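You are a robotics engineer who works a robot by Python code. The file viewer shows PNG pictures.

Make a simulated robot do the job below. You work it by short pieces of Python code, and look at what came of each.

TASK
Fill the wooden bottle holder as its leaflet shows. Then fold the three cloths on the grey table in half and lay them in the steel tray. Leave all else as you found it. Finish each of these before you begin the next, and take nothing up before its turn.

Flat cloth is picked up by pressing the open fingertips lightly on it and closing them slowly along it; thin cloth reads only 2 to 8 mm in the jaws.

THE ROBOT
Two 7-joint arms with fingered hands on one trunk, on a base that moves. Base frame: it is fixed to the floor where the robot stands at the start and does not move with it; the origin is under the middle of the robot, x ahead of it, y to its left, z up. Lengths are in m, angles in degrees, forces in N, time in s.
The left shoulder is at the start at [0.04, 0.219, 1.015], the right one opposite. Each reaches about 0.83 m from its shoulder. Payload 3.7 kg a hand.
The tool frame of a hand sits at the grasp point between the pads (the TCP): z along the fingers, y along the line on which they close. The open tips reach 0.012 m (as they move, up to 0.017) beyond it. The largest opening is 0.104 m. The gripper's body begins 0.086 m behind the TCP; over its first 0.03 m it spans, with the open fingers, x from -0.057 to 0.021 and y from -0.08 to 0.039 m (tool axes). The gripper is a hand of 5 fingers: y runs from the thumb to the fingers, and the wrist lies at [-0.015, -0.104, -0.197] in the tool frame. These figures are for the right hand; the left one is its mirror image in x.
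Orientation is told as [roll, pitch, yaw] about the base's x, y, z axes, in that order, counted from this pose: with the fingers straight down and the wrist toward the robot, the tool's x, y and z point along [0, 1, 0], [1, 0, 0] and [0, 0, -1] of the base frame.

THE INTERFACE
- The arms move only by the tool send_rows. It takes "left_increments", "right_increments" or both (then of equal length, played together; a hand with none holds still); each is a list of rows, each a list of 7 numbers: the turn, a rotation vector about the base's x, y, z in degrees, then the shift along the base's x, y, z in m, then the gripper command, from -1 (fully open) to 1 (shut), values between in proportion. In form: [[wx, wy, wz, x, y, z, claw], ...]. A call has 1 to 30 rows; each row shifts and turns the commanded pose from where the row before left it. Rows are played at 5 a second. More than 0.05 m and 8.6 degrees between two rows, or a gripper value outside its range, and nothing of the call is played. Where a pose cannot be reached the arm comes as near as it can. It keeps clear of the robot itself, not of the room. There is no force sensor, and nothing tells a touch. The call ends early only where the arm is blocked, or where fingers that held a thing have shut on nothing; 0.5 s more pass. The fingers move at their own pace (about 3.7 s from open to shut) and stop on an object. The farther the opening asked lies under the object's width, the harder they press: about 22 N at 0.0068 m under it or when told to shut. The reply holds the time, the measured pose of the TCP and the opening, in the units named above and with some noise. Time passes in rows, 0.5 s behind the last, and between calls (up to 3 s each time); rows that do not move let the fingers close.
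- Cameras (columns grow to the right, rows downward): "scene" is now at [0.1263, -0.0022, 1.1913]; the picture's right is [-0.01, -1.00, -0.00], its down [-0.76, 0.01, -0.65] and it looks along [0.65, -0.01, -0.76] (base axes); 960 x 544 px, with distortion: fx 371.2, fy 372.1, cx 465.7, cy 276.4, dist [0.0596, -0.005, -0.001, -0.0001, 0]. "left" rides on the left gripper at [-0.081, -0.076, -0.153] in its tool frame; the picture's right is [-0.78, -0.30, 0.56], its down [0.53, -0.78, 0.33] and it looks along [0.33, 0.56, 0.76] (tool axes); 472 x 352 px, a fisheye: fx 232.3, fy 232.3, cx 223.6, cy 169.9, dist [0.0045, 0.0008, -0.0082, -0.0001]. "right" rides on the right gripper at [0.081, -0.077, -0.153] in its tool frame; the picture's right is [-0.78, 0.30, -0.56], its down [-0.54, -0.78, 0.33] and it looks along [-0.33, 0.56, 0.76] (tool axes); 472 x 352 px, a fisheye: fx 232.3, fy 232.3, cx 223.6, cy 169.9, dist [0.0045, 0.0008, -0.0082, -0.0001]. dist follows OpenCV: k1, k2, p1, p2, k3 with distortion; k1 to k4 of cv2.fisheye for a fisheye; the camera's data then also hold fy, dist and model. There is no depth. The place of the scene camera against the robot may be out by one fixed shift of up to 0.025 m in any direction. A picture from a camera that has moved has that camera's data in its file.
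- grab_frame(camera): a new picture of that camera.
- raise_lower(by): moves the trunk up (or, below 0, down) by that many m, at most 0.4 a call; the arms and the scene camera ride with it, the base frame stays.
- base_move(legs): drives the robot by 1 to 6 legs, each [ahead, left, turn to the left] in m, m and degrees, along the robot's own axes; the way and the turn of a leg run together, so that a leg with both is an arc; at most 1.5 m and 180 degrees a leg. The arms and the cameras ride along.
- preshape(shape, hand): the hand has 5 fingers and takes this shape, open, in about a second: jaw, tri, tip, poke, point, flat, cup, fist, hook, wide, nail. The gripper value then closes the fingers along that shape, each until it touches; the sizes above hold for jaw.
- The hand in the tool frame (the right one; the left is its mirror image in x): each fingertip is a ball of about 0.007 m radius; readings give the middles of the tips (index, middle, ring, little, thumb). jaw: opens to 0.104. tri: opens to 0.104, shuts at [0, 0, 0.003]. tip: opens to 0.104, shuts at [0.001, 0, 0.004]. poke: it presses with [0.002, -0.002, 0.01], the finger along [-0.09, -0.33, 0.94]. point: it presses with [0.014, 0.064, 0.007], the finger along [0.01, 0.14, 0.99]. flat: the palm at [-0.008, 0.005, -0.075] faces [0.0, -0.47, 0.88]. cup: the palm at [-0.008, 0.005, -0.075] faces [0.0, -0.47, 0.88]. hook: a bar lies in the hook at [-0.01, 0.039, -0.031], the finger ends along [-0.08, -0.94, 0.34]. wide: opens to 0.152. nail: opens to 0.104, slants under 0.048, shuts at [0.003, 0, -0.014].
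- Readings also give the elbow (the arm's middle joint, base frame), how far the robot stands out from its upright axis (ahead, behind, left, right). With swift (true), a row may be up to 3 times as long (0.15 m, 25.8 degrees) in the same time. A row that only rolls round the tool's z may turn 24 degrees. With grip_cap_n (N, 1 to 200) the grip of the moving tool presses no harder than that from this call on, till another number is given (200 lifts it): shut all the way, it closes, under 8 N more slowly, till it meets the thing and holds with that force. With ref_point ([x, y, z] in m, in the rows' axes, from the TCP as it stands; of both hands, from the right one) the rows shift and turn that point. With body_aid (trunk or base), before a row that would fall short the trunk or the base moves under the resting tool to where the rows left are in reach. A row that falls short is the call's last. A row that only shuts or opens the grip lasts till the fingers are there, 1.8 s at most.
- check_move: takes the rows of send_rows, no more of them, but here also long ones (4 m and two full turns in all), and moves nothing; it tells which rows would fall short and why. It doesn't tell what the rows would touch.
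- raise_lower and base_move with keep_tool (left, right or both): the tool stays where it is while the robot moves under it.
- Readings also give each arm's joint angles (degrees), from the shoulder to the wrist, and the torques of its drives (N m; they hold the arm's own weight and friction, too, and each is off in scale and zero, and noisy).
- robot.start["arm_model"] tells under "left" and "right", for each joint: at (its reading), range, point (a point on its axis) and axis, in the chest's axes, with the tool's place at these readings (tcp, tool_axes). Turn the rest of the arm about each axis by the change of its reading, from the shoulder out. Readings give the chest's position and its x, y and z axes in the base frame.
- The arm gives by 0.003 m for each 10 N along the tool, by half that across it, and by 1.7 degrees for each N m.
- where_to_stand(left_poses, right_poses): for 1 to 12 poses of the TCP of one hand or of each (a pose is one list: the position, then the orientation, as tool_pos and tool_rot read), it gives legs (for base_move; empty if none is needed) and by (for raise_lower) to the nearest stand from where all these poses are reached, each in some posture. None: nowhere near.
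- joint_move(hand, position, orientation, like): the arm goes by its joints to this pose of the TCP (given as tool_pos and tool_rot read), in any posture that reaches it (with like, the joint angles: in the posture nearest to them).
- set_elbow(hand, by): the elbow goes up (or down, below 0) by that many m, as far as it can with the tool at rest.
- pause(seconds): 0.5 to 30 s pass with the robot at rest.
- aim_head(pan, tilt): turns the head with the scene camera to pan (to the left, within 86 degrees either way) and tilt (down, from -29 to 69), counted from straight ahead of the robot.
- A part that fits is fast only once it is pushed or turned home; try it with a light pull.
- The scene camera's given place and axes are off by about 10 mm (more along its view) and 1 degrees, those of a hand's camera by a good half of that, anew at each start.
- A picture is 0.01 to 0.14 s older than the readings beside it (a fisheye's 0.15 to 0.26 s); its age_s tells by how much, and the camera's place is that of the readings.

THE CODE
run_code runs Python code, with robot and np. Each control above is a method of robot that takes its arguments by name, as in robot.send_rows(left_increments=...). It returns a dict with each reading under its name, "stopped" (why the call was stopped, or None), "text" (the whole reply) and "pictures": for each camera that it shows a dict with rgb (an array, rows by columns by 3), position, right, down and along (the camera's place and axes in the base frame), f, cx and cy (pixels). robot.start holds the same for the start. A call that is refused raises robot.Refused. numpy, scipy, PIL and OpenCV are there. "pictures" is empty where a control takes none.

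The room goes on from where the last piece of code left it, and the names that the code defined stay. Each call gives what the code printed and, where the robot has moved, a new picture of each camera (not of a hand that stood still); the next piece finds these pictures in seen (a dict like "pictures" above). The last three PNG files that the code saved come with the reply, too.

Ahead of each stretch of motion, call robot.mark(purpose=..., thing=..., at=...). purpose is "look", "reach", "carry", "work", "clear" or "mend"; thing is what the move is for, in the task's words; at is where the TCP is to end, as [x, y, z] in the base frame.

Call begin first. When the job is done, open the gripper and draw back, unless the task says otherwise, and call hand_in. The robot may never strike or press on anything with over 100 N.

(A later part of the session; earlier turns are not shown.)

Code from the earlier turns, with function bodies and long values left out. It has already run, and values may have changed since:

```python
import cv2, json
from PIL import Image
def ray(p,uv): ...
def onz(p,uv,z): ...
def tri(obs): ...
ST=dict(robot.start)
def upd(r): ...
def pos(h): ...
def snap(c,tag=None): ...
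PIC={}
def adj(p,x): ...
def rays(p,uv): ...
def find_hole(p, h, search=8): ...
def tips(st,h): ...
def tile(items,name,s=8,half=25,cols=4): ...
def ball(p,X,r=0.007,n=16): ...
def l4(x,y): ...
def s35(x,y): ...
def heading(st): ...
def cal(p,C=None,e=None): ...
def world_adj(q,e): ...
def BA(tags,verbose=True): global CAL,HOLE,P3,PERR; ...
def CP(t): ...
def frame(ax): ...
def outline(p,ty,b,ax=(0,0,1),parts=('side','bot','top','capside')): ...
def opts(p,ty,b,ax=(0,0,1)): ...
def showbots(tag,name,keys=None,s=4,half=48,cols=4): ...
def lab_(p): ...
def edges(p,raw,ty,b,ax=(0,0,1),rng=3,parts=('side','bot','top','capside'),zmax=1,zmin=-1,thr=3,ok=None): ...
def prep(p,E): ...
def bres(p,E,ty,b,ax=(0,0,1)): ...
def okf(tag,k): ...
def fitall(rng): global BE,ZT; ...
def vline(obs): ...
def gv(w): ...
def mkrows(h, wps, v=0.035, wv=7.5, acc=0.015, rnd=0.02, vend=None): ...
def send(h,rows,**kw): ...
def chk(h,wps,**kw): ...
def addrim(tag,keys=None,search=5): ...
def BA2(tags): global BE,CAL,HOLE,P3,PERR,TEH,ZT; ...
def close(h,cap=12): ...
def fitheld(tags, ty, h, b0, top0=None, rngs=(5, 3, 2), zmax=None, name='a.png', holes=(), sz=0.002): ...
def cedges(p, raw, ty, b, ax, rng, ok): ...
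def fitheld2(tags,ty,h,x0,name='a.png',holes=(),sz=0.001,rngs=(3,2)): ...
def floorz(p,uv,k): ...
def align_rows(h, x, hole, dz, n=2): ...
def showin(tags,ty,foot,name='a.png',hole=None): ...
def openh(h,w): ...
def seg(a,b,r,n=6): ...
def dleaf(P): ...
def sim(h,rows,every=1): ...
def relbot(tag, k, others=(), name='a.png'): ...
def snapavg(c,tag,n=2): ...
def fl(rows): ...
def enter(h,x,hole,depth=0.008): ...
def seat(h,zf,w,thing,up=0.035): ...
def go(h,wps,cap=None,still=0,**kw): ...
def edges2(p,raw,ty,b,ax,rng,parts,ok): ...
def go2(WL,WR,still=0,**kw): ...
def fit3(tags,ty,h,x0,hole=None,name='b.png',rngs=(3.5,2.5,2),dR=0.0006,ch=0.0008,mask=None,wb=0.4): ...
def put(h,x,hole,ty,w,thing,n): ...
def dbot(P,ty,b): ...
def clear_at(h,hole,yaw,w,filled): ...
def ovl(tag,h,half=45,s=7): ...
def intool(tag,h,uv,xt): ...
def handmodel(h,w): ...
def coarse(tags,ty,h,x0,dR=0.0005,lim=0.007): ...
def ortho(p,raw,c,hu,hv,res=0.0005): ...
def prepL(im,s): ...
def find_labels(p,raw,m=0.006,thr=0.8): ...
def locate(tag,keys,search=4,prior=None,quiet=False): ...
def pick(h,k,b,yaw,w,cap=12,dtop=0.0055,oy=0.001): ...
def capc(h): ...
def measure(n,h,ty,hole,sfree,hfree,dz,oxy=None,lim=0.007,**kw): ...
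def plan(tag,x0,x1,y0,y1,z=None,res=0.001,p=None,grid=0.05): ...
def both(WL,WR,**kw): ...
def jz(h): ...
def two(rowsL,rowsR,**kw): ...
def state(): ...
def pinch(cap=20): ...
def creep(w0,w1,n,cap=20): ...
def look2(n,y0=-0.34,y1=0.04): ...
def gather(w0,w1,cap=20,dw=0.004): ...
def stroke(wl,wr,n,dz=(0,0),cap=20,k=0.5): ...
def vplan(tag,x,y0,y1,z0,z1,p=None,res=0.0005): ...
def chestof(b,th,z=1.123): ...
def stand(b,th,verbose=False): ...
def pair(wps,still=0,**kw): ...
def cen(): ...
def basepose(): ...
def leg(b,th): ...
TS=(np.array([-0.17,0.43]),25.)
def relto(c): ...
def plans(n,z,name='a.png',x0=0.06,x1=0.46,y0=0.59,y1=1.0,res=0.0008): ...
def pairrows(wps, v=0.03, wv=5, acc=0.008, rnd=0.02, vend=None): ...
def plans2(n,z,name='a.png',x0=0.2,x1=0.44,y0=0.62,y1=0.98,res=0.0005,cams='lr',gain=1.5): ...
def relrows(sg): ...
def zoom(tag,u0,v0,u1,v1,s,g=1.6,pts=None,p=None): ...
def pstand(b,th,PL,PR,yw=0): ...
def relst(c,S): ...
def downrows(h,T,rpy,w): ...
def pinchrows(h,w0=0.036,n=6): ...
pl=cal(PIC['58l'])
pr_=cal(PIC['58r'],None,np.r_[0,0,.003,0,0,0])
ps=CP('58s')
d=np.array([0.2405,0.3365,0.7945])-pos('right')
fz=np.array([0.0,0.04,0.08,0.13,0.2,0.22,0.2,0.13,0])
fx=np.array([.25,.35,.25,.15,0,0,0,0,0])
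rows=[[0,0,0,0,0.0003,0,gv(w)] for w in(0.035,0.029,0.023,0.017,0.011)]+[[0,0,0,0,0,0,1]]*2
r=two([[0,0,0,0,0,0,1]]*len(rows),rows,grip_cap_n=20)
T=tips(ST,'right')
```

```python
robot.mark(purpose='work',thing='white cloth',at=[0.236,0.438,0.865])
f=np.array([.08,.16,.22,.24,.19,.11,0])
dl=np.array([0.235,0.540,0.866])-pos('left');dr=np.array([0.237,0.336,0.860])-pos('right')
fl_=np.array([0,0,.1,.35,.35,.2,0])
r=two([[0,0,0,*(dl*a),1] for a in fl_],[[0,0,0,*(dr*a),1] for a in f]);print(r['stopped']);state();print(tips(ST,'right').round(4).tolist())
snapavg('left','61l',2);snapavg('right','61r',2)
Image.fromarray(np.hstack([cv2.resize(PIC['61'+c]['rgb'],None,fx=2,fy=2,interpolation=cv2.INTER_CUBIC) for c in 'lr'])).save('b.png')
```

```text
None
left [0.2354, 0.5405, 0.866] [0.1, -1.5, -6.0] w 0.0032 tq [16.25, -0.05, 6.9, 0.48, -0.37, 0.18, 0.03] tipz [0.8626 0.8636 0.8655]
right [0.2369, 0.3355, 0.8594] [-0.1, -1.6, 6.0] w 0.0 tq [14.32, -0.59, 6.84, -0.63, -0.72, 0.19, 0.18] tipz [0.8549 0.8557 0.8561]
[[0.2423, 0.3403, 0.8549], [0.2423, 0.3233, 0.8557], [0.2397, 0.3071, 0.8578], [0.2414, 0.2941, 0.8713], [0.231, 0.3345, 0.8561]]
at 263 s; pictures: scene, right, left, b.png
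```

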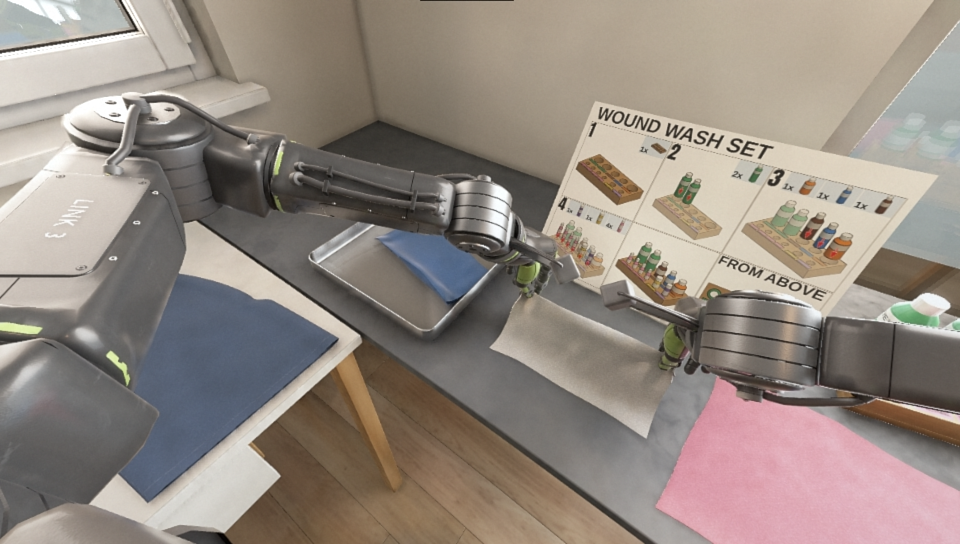

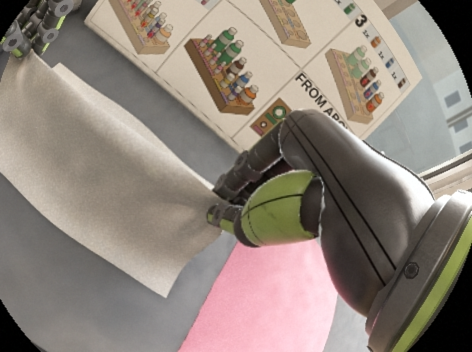

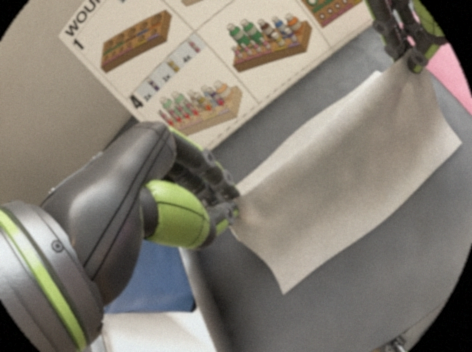

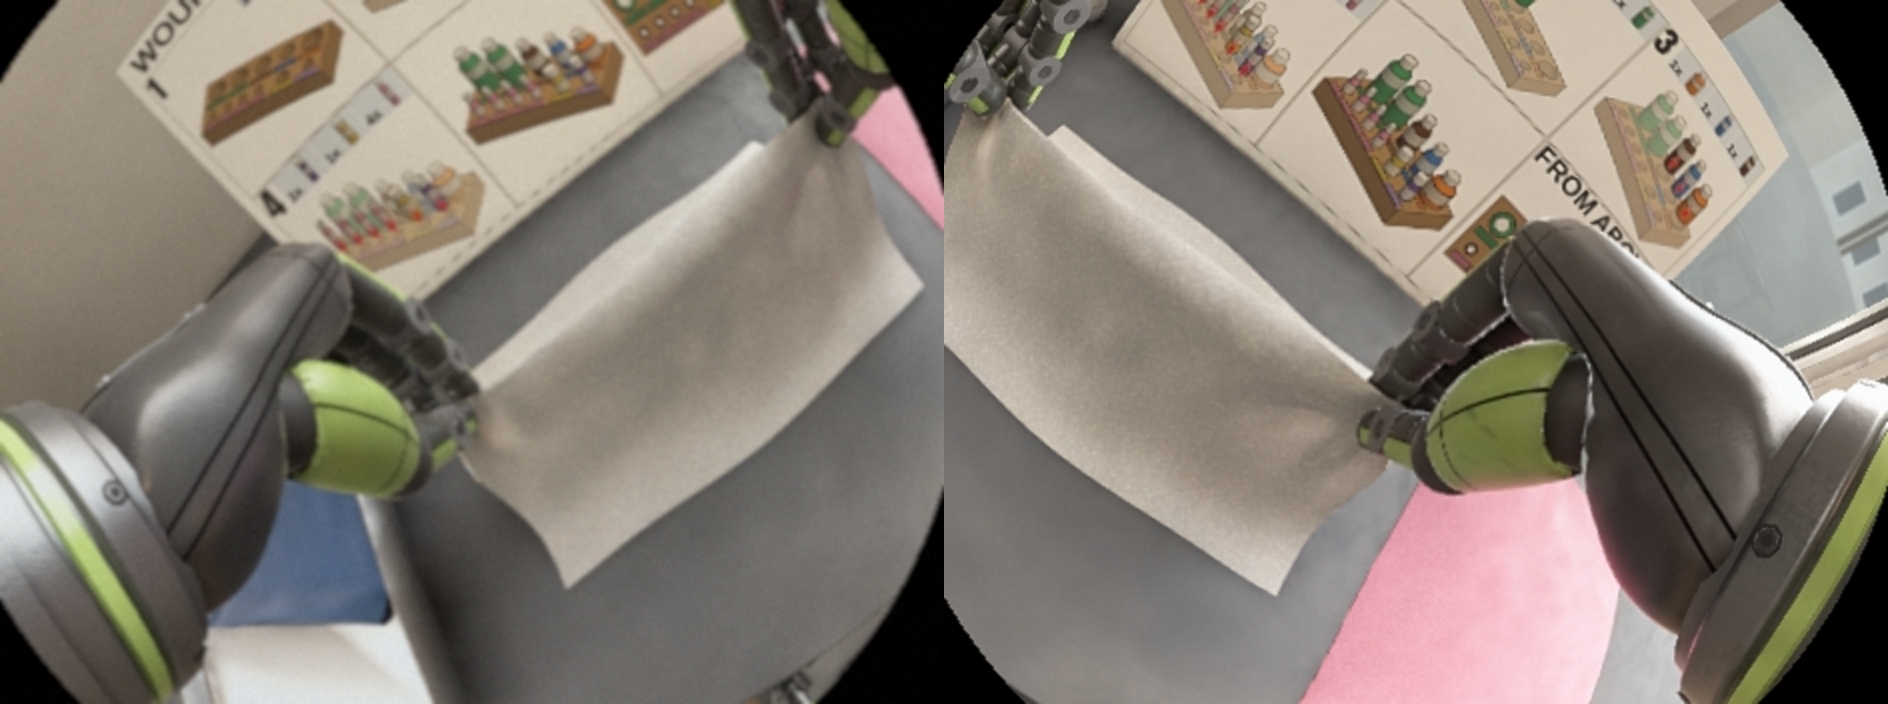

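```python
robot.mark(purpose='carry',thing='white cloth',at=[0.30,0.797,0.965])
c0=cen();c,tn=relto([0.30,0.797,0.965])
d=pos('left')-pos('right');ang=np.degrees(np.arctan2(-d[0],d[1]));print(ang)
r=pair([(c0+[0,0.005,0.07],0,0),(c,tn-ang,0)],v=0.024,acc=0.006,vend=0.006,rnd=0.03);print(r['stopped']);state()
snapavg('left','62l',1);snapavg('right','62r',1)
def zz(n,name='b.png'): Image.fromarray(np.hstack([cv2.resize(PIC[n+c]['rgb'],None,fx=2,fy=2,interpolation=cv2.INTER_CUBIC) for c in 'lr'])).save(name)
zz('62')
```

```text
0.41922992938286135
None
left [0.3134, 0.7, 0.9685] [0.0, -1.7, -16.1] w 0.0032 tq [18.05, -0.28, 6.87, 0.6, 0.0, 0.45, 0.0] tipz [0.9651 0.9661 0.968 ]
right [0.2787, 0.4997, 0.962] [-0.1, -1.6, -4.5] w 0.0 tq [16.68, 0.54, 6.85, -1.4, -0.88, -0.01, 0.32] tipz [0.9575 0.9583 0.9587]
at 267 s; pictures: scene, right, left, b.png
```

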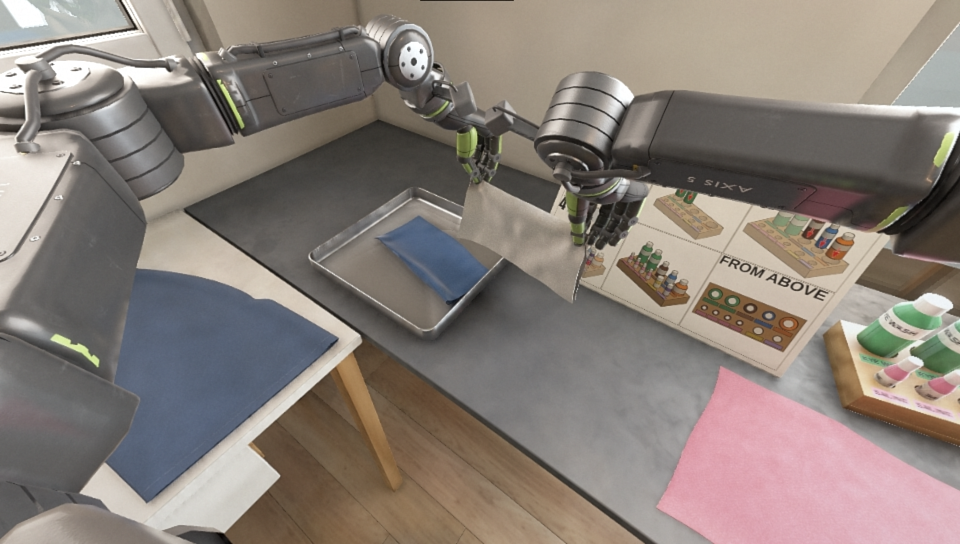

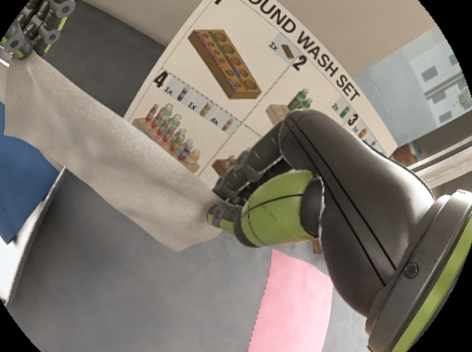

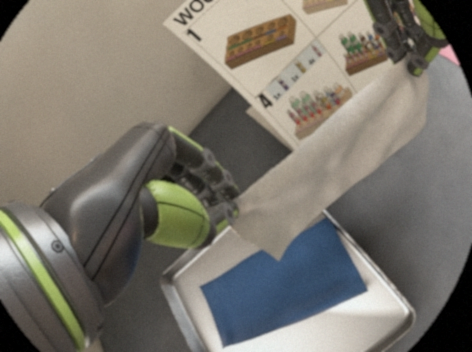

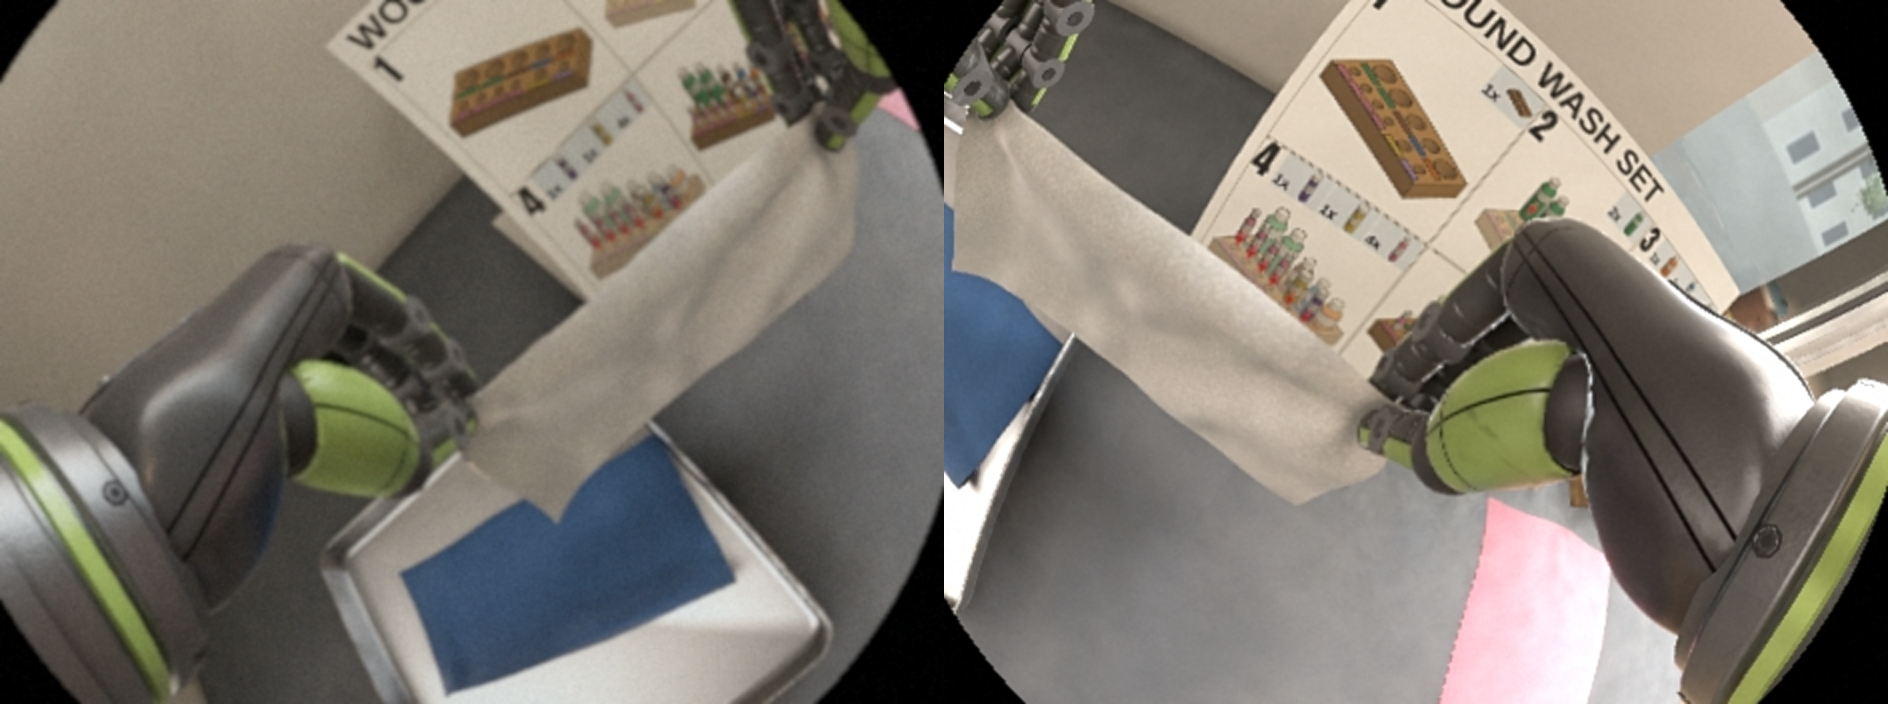

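```python
snapavg('scene','62s',3);snapavg('left','62l',2);snapavg('right','62r',2)
Image.fromarray(zoom('62s',440,160,620,320,6,g=1.3)).save('a.png')
r=upd(robot.base_move(legs=[leg(*TS)]));print(r['stopped']);state();print(basepose())
snap('left');snap('right')
snapavg('scene','63s',2);snapavg('left','63l',2);snapavg('right','63r',2)
plans2('63',0.786,'c.png',x0=0.08,x1=0.44,res=0.0006,cams='slr',gain=1.2)
```

```text
None
left [0.2984, 0.8974, 0.9681] [0.0, -1.5, -6.2] w 0.0032 tq [18.13, -0.07, 6.55, 0.67, -0.03, 0.41, -0.02] tipz [0.9647 0.9657 0.9676]
right [0.2984, 0.6943, 0.9616] [-0.2, -1.6, 5.5] w 0.0 tq [16.82, 1.07, 6.75, -1.18, -0.91, 0.05, 0.28] tipz [0.957  0.958  0.9583]
(array([-0.1709,  0.4311]), np.float64(24.96843220274682))
at 269 s; pictures: scene, right, left, a.png, c.png
```

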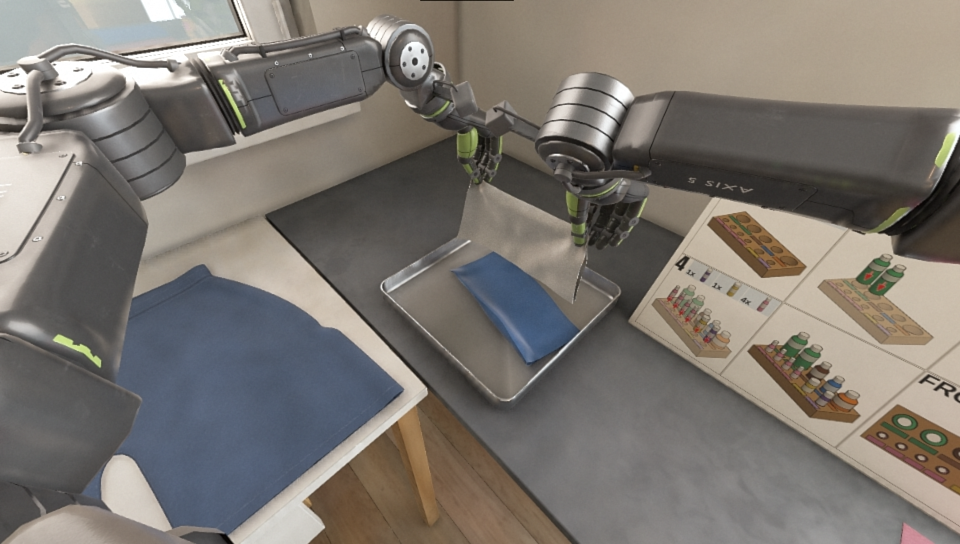

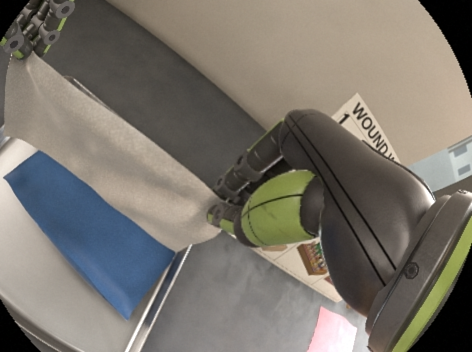

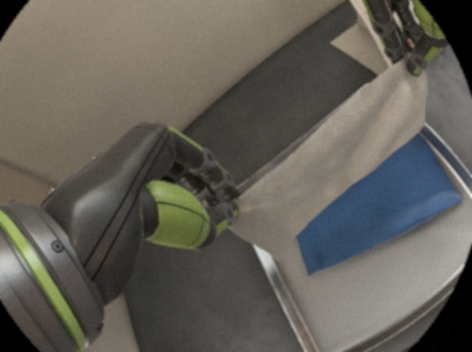

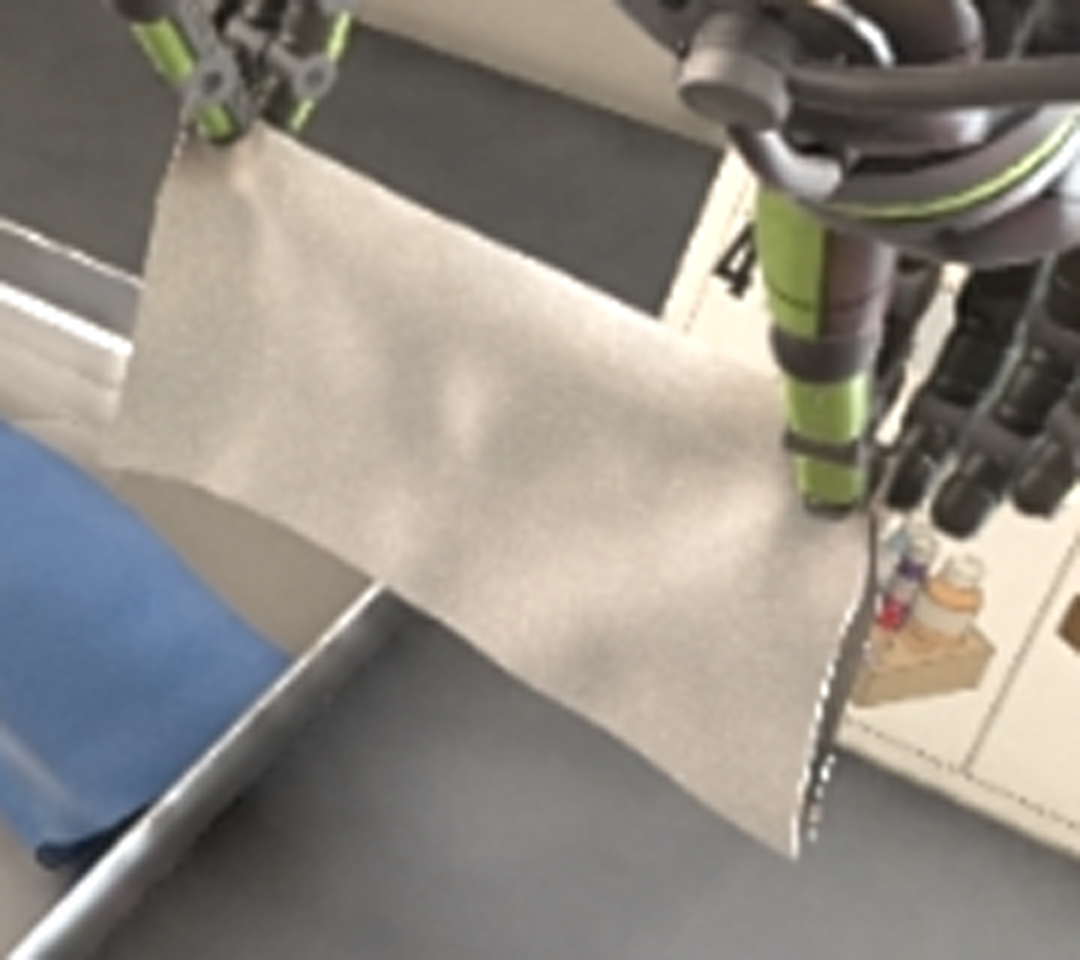

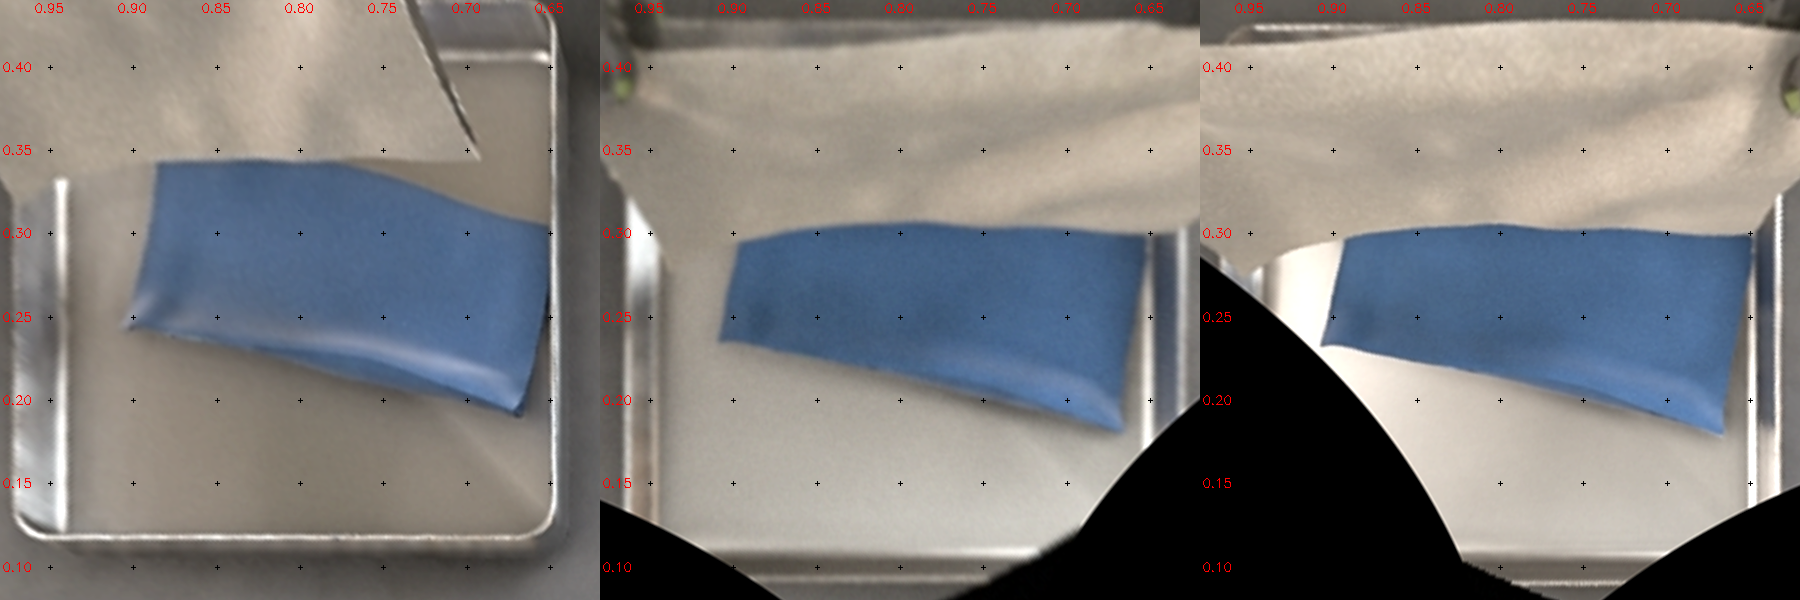

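```python
ps=CP('62s');pl=cal(PIC['62l']);pr_=cal(PIC['62r'],None,np.r_[0,0,.003,0,0,0])
A=tri([(ps,(572.2,302.7)),(pr_,(177,252))]);B=tri([(ps,(457.3,237.2)),(pl,(278.6,261))]);print(A,B)
s=PIC['62s']['st'];print(s['left_tool_pos'],s['right_tool_pos'])
o,dd=ray(ps,(575.5,299.4))
for z in(0.84,0.85,0.86,0.87):print(z,onz(ps,(575.5,299.4),z).round(4))
c0=cen();print(c0)
wps=[([0.40,0.797,0.957],0,-11),([0.446,0.797,0.945],0,-13.5),([0.448,0.797,0.902],0,-13.5)]
L,R=pairrows(wps,v=0.02,acc=0.006,rnd=0.015);print(len(L));sim('left',L,3);sim('right',R,3)
print(robot.check_move(left_increments=fl(L),right_increments=fl(R))['text'][:300])
```

```text
(array([0.2594, 0.4776, 0.8558]), [0.0023, 0.0023]) (array([0.286 , 0.7219, 0.8493]), [0.0037, 0.0037])
[0.3134, 0.7, 0.9685] [0.2787, 0.4997, 0.962]
0.84 [0.2852 0.4783 0.84  ]
0.85 [0.2761 0.4762 0.85  ]
0.86 [0.2669 0.4742 0.86  ]
0.87 [0.2577 0.4722 0.87  ]
[0.2984 0.7958 0.9648]
13
0 [0.304 0.897 0.968] q [ 96.  44. -93.  75.  94. -53.  -0.] el [-0.1   0.93  1.15] err 0.000 hand 0.293 arm 0.422 maxx 0.361
3 [0.349 0.898 0.964] q [ 93.  38. -92.  67.  94. -47.  -4.] el [-0.07  0.92  1.14] err 0.000 hand 0.279 arm 0.399 maxx 0.403
6 [0.403 0.899 0.959] q [ 90.  30. -89.  53.  97. -42. -12.] el [-0.03  0.89  1.13] err 0.000 hand 0.270 arm 0.371 maxx 0.453
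9 [0.446 0.899 0.937] q [ 86.  19. -83.  33. 102. -40. -26.] el [0.01 0.85 1.11] err 0.000 hand 0.264 arm 0.344 maxx 0.494
12 [0.448 0.899 0.905] q [ 83.  17. -82.  30. 104. -38. -31.] el [0.02 0.84 1.09] err 0.000 hand 0.252 arm 0.334 maxx 0.496
0 [0.304 0.694 0.961] q [  98.    4.  -95.   83. -120.   92.  -82.] el [0.24 0.38 1.17] err 0.000 hand 0.135 arm 0.244 maxx 0.361
3 [0.349 0.695 0.958] q [  98.    4.  -98.   78. -125.   88.  -85.] el [0.24 0.38 1.17] err 0.000 hand 0.104 arm 0.241 maxx 0.403
6 [0.403 0.695 0.952] q [  97.    4. -101.   71. -130.   82.  -88.] el [0.24 0.38 1.16] err 0.000 hand 0.073 arm 0.229 maxx 0.453
9 [0.446 0.695 0.931] q [  94.    3. -104.   62. -133.   75.  -90.] el [0.24 0.39 1.14] err 0.000 hand 0.041 arm 0.187 maxx 0.494
12 [0.448 0.695 0.899] q [  91.    2. -105.   61. -136.   73.  -88.] el [0.24 0.39 1.13] err 0.000 hand 0.036 arm 0.171 maxx 0.496
every row is in reach
left fingertips at the last pose, as now bent (base frame): [[0.459, 0.891, 0.904], [0.456, 0.909, 0.905], [0.456, 0.925, 0.907], [0.455, 0.941, 0.92], [0.447, 0.897, 0.905]]
right fingertips at the last pose, as now bent (base frame): [[0.454, 0.7, 0.895], [0.454, 0.683, 0.896
at 269 s; pictures: scene
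```

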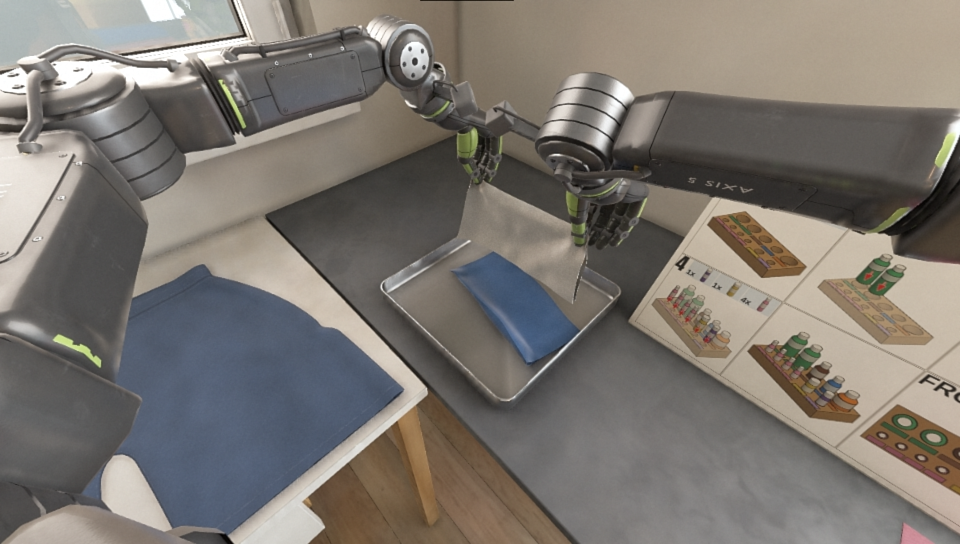

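```python
robot.mark(purpose='carry',thing='white cloth',at=[0.272,0.797,0.81])
r=pair(wps,still=1,v=0.02,acc=0.006,rnd=0.015);print(r['stopped']);state()
snapavg('scene','64s',2);snapavg('left','64l',2);snapavg('right','64r',2);zz('64')
```

```text
None
left [0.448, 0.899, 0.905] [1.5, -15.1, -6.3] w 0.0032 tq [21.8, 0.37, 3.94, 1.67, 0.26, 0.65, 0.01] tipz [0.9041 0.9046 0.9041]
right [0.4477, 0.6957, 0.8984] [-1.4, -15.1, 5.6] w 0.0 tq [18.26, 0.04, 5.4, -1.94, -1.02, -0.05, 0.25] tipz [0.8952 0.8961 0.8938]
at 273 s; pictures: scene, right, left, b.png
```

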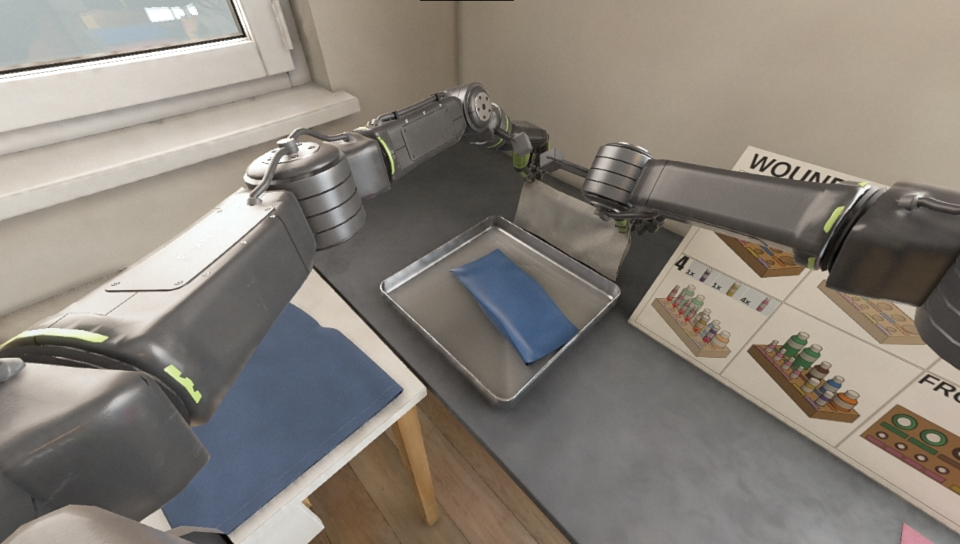

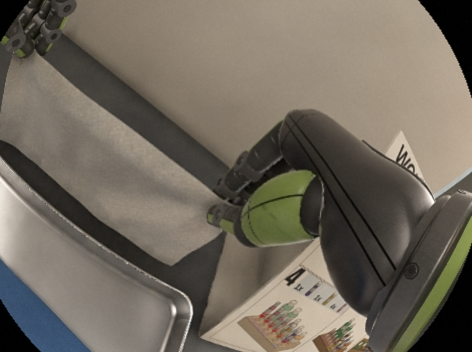

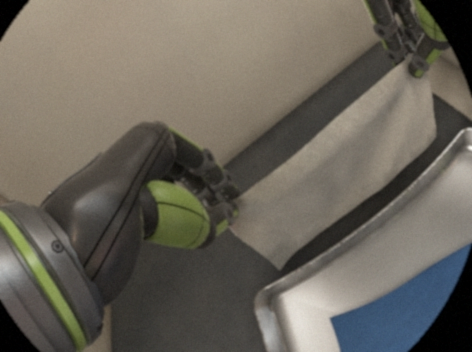

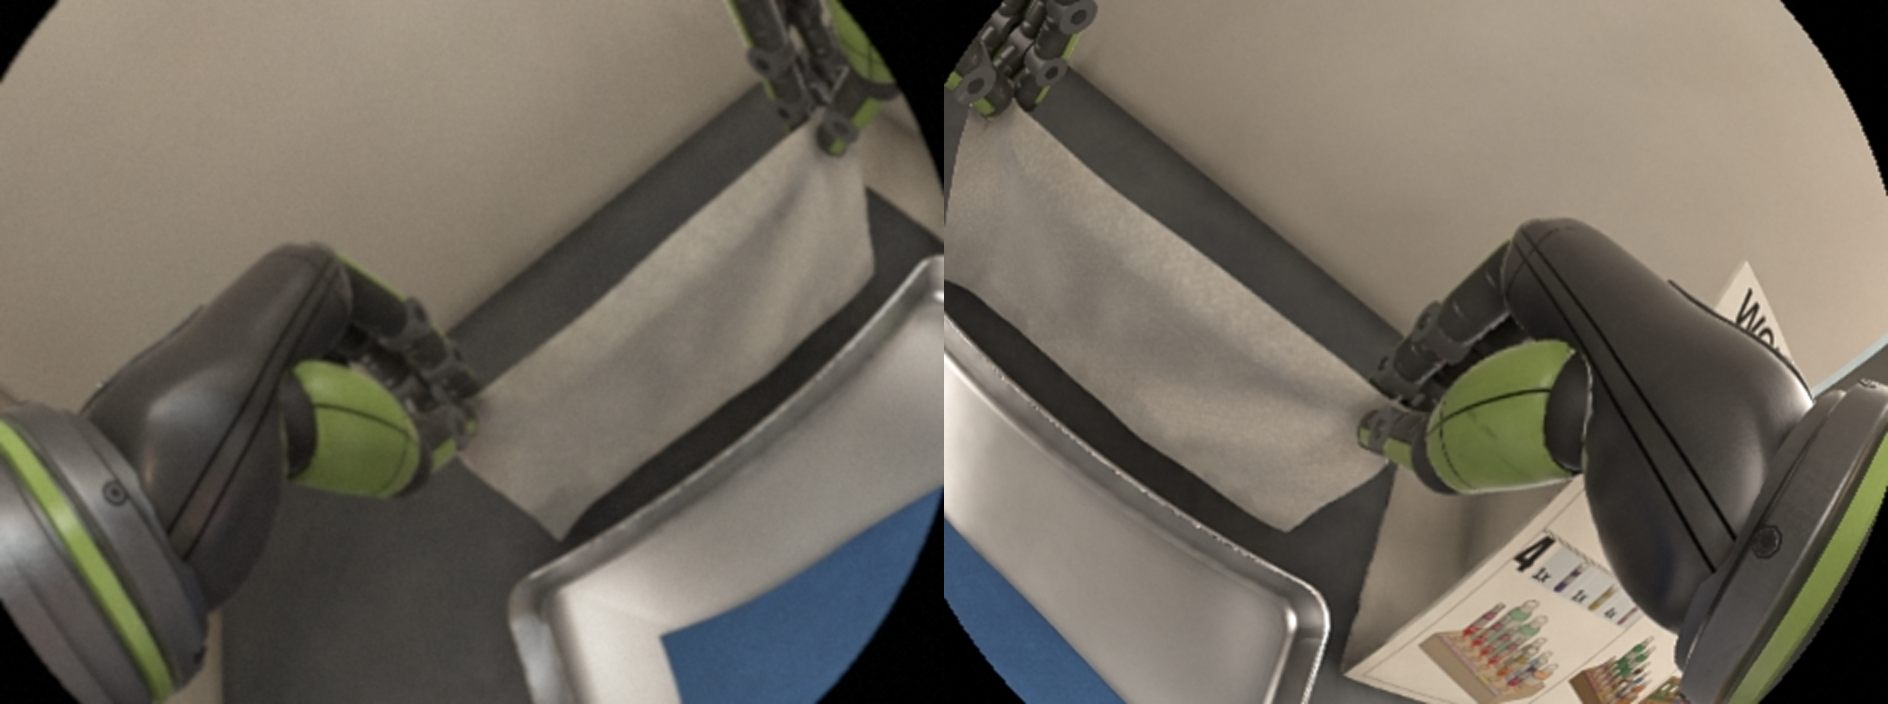

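```python
wps=[([0.375,0.797,0.888],0,0),([0.325,0.797,0.85],0,1),([0.291,0.797,0.826],0,2),([0.274,0.797,0.811],0,3)]
r=pair(wps,still=1,v=0.016,acc=0.005,rnd=0.015);print(r['stopped']);state()
snapavg('scene','65s',2);snapavg('left','65l',3);snapavg('right','65r',3);zz('65')
plans2('65',0.788,'c.png',x0=0.14,x1=0.44,res=0.0005,cams='lr',gain=1.2)
```

```text
None
left [0.2744, 0.8987, 0.8147] [1.1, -12.1, -6.2] w 0.0032 tq [15.93, 1.57, 6.87, 0.78, 0.0, 0.63, -0.08] tipz [0.8133 0.8138 0.8138]
right [0.2747, 0.6951, 0.8079] [-1.3, -11.8, 5.5] w 0.0 tq [15.37, -1.27, 6.1, -0.59, -0.9, 0.28, 0.22] tipz [0.8044 0.8053 0.8036]
at 277 s; pictures: scene, right, left, b.png, c.png
```

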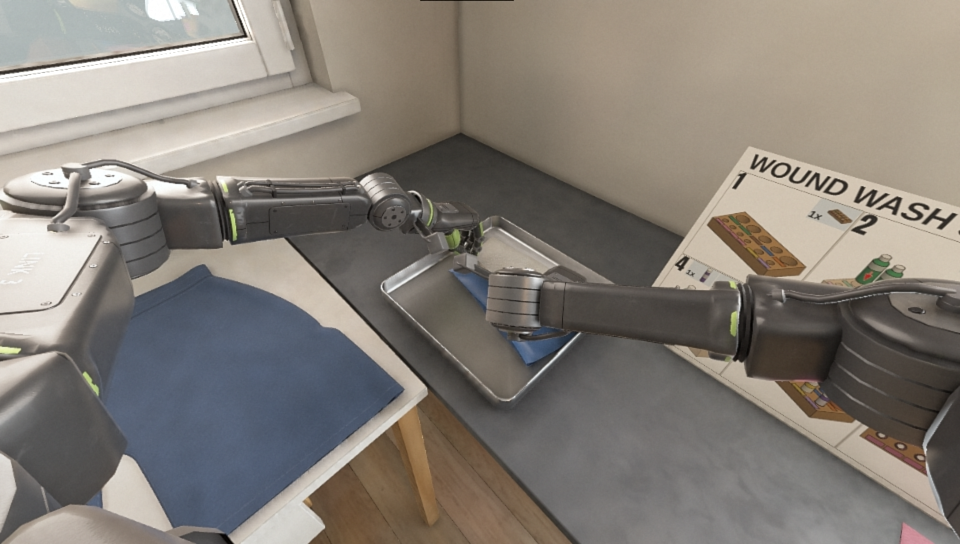

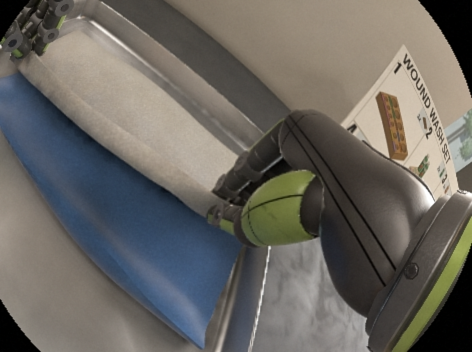

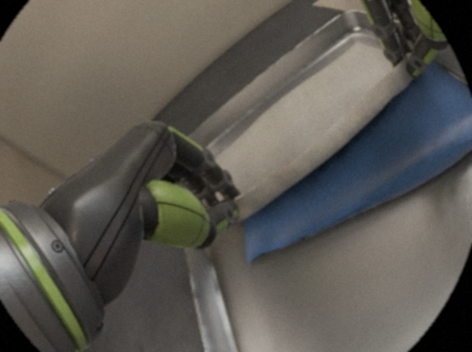

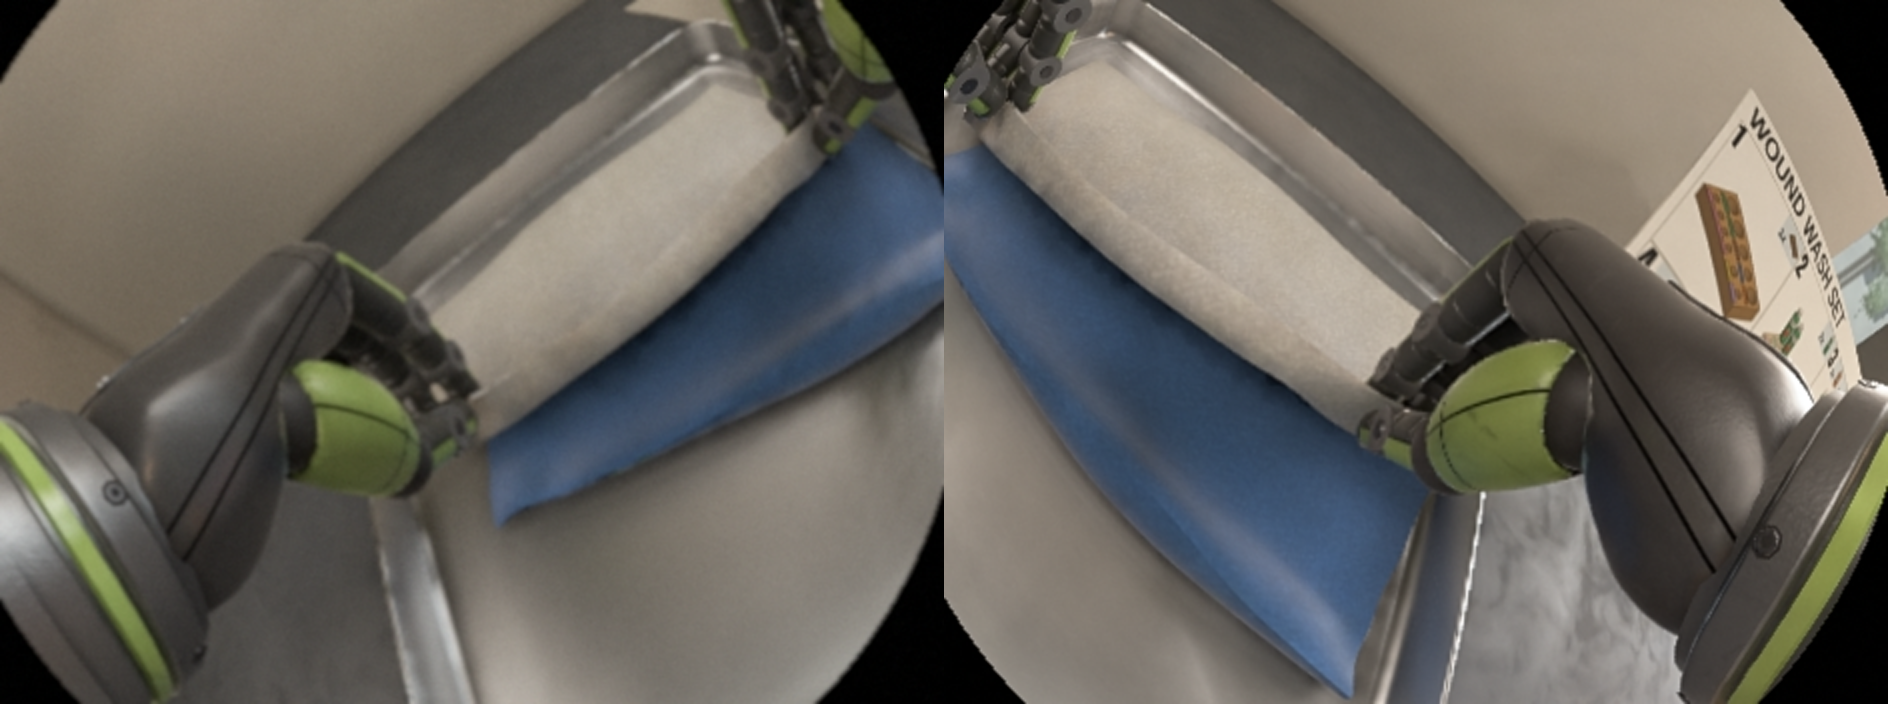

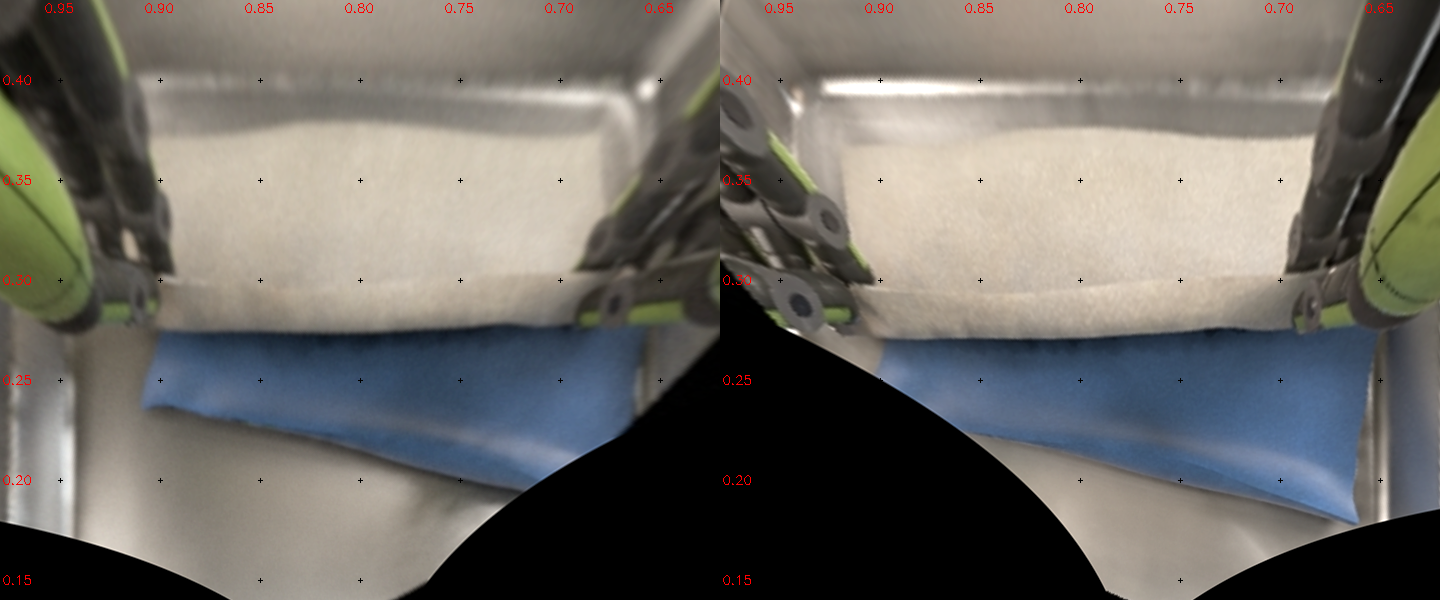

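```python
robot.mark(purpose='clear',thing='white cloth',at=[0.24,0.797,0.89])
def relrows():
    ws=[0.008,0.014,0.02,0.026,0.031,0.036,0.036,0.036,0.036,0.036]
    dx=[-.002,-.003,-.004,-.004,-.004,-.004,-.005,-.005,-.003,0]
    dz=[0,0,0,0,0,.002,.005,.007,.006,0]
    return [[0,0,0,x,0,z,gv(w)] for x,z,w in zip(dx,dz,ws)]
r=two(relrows(),relrows());print(r['stopped']);state()
snapavg('left','66l',1);snapavg('right','66r',1);snapavg('left','66l',2);snapavg('right','66r',2);zz('66')
```

```text
None
left [0.2407, 0.8988, 0.8353] [1.2, -12.1, -6.2] w 0.0343 tq [15.58, 0.74, 6.91, 0.47, 0.02, 0.62, -0.1] tipz [0.837  0.8366 0.8274]
right [0.2401, 0.6952, 0.8281] [-1.2, -11.8, 5.5] w 0.0367 tq [14.23, -2.29, 6.02, 0.19, -0.91, 0.25, 0.26] tipz [0.8296 0.8292 0.8191]
at 280 s; pictures: scene, right, left, b.png
```

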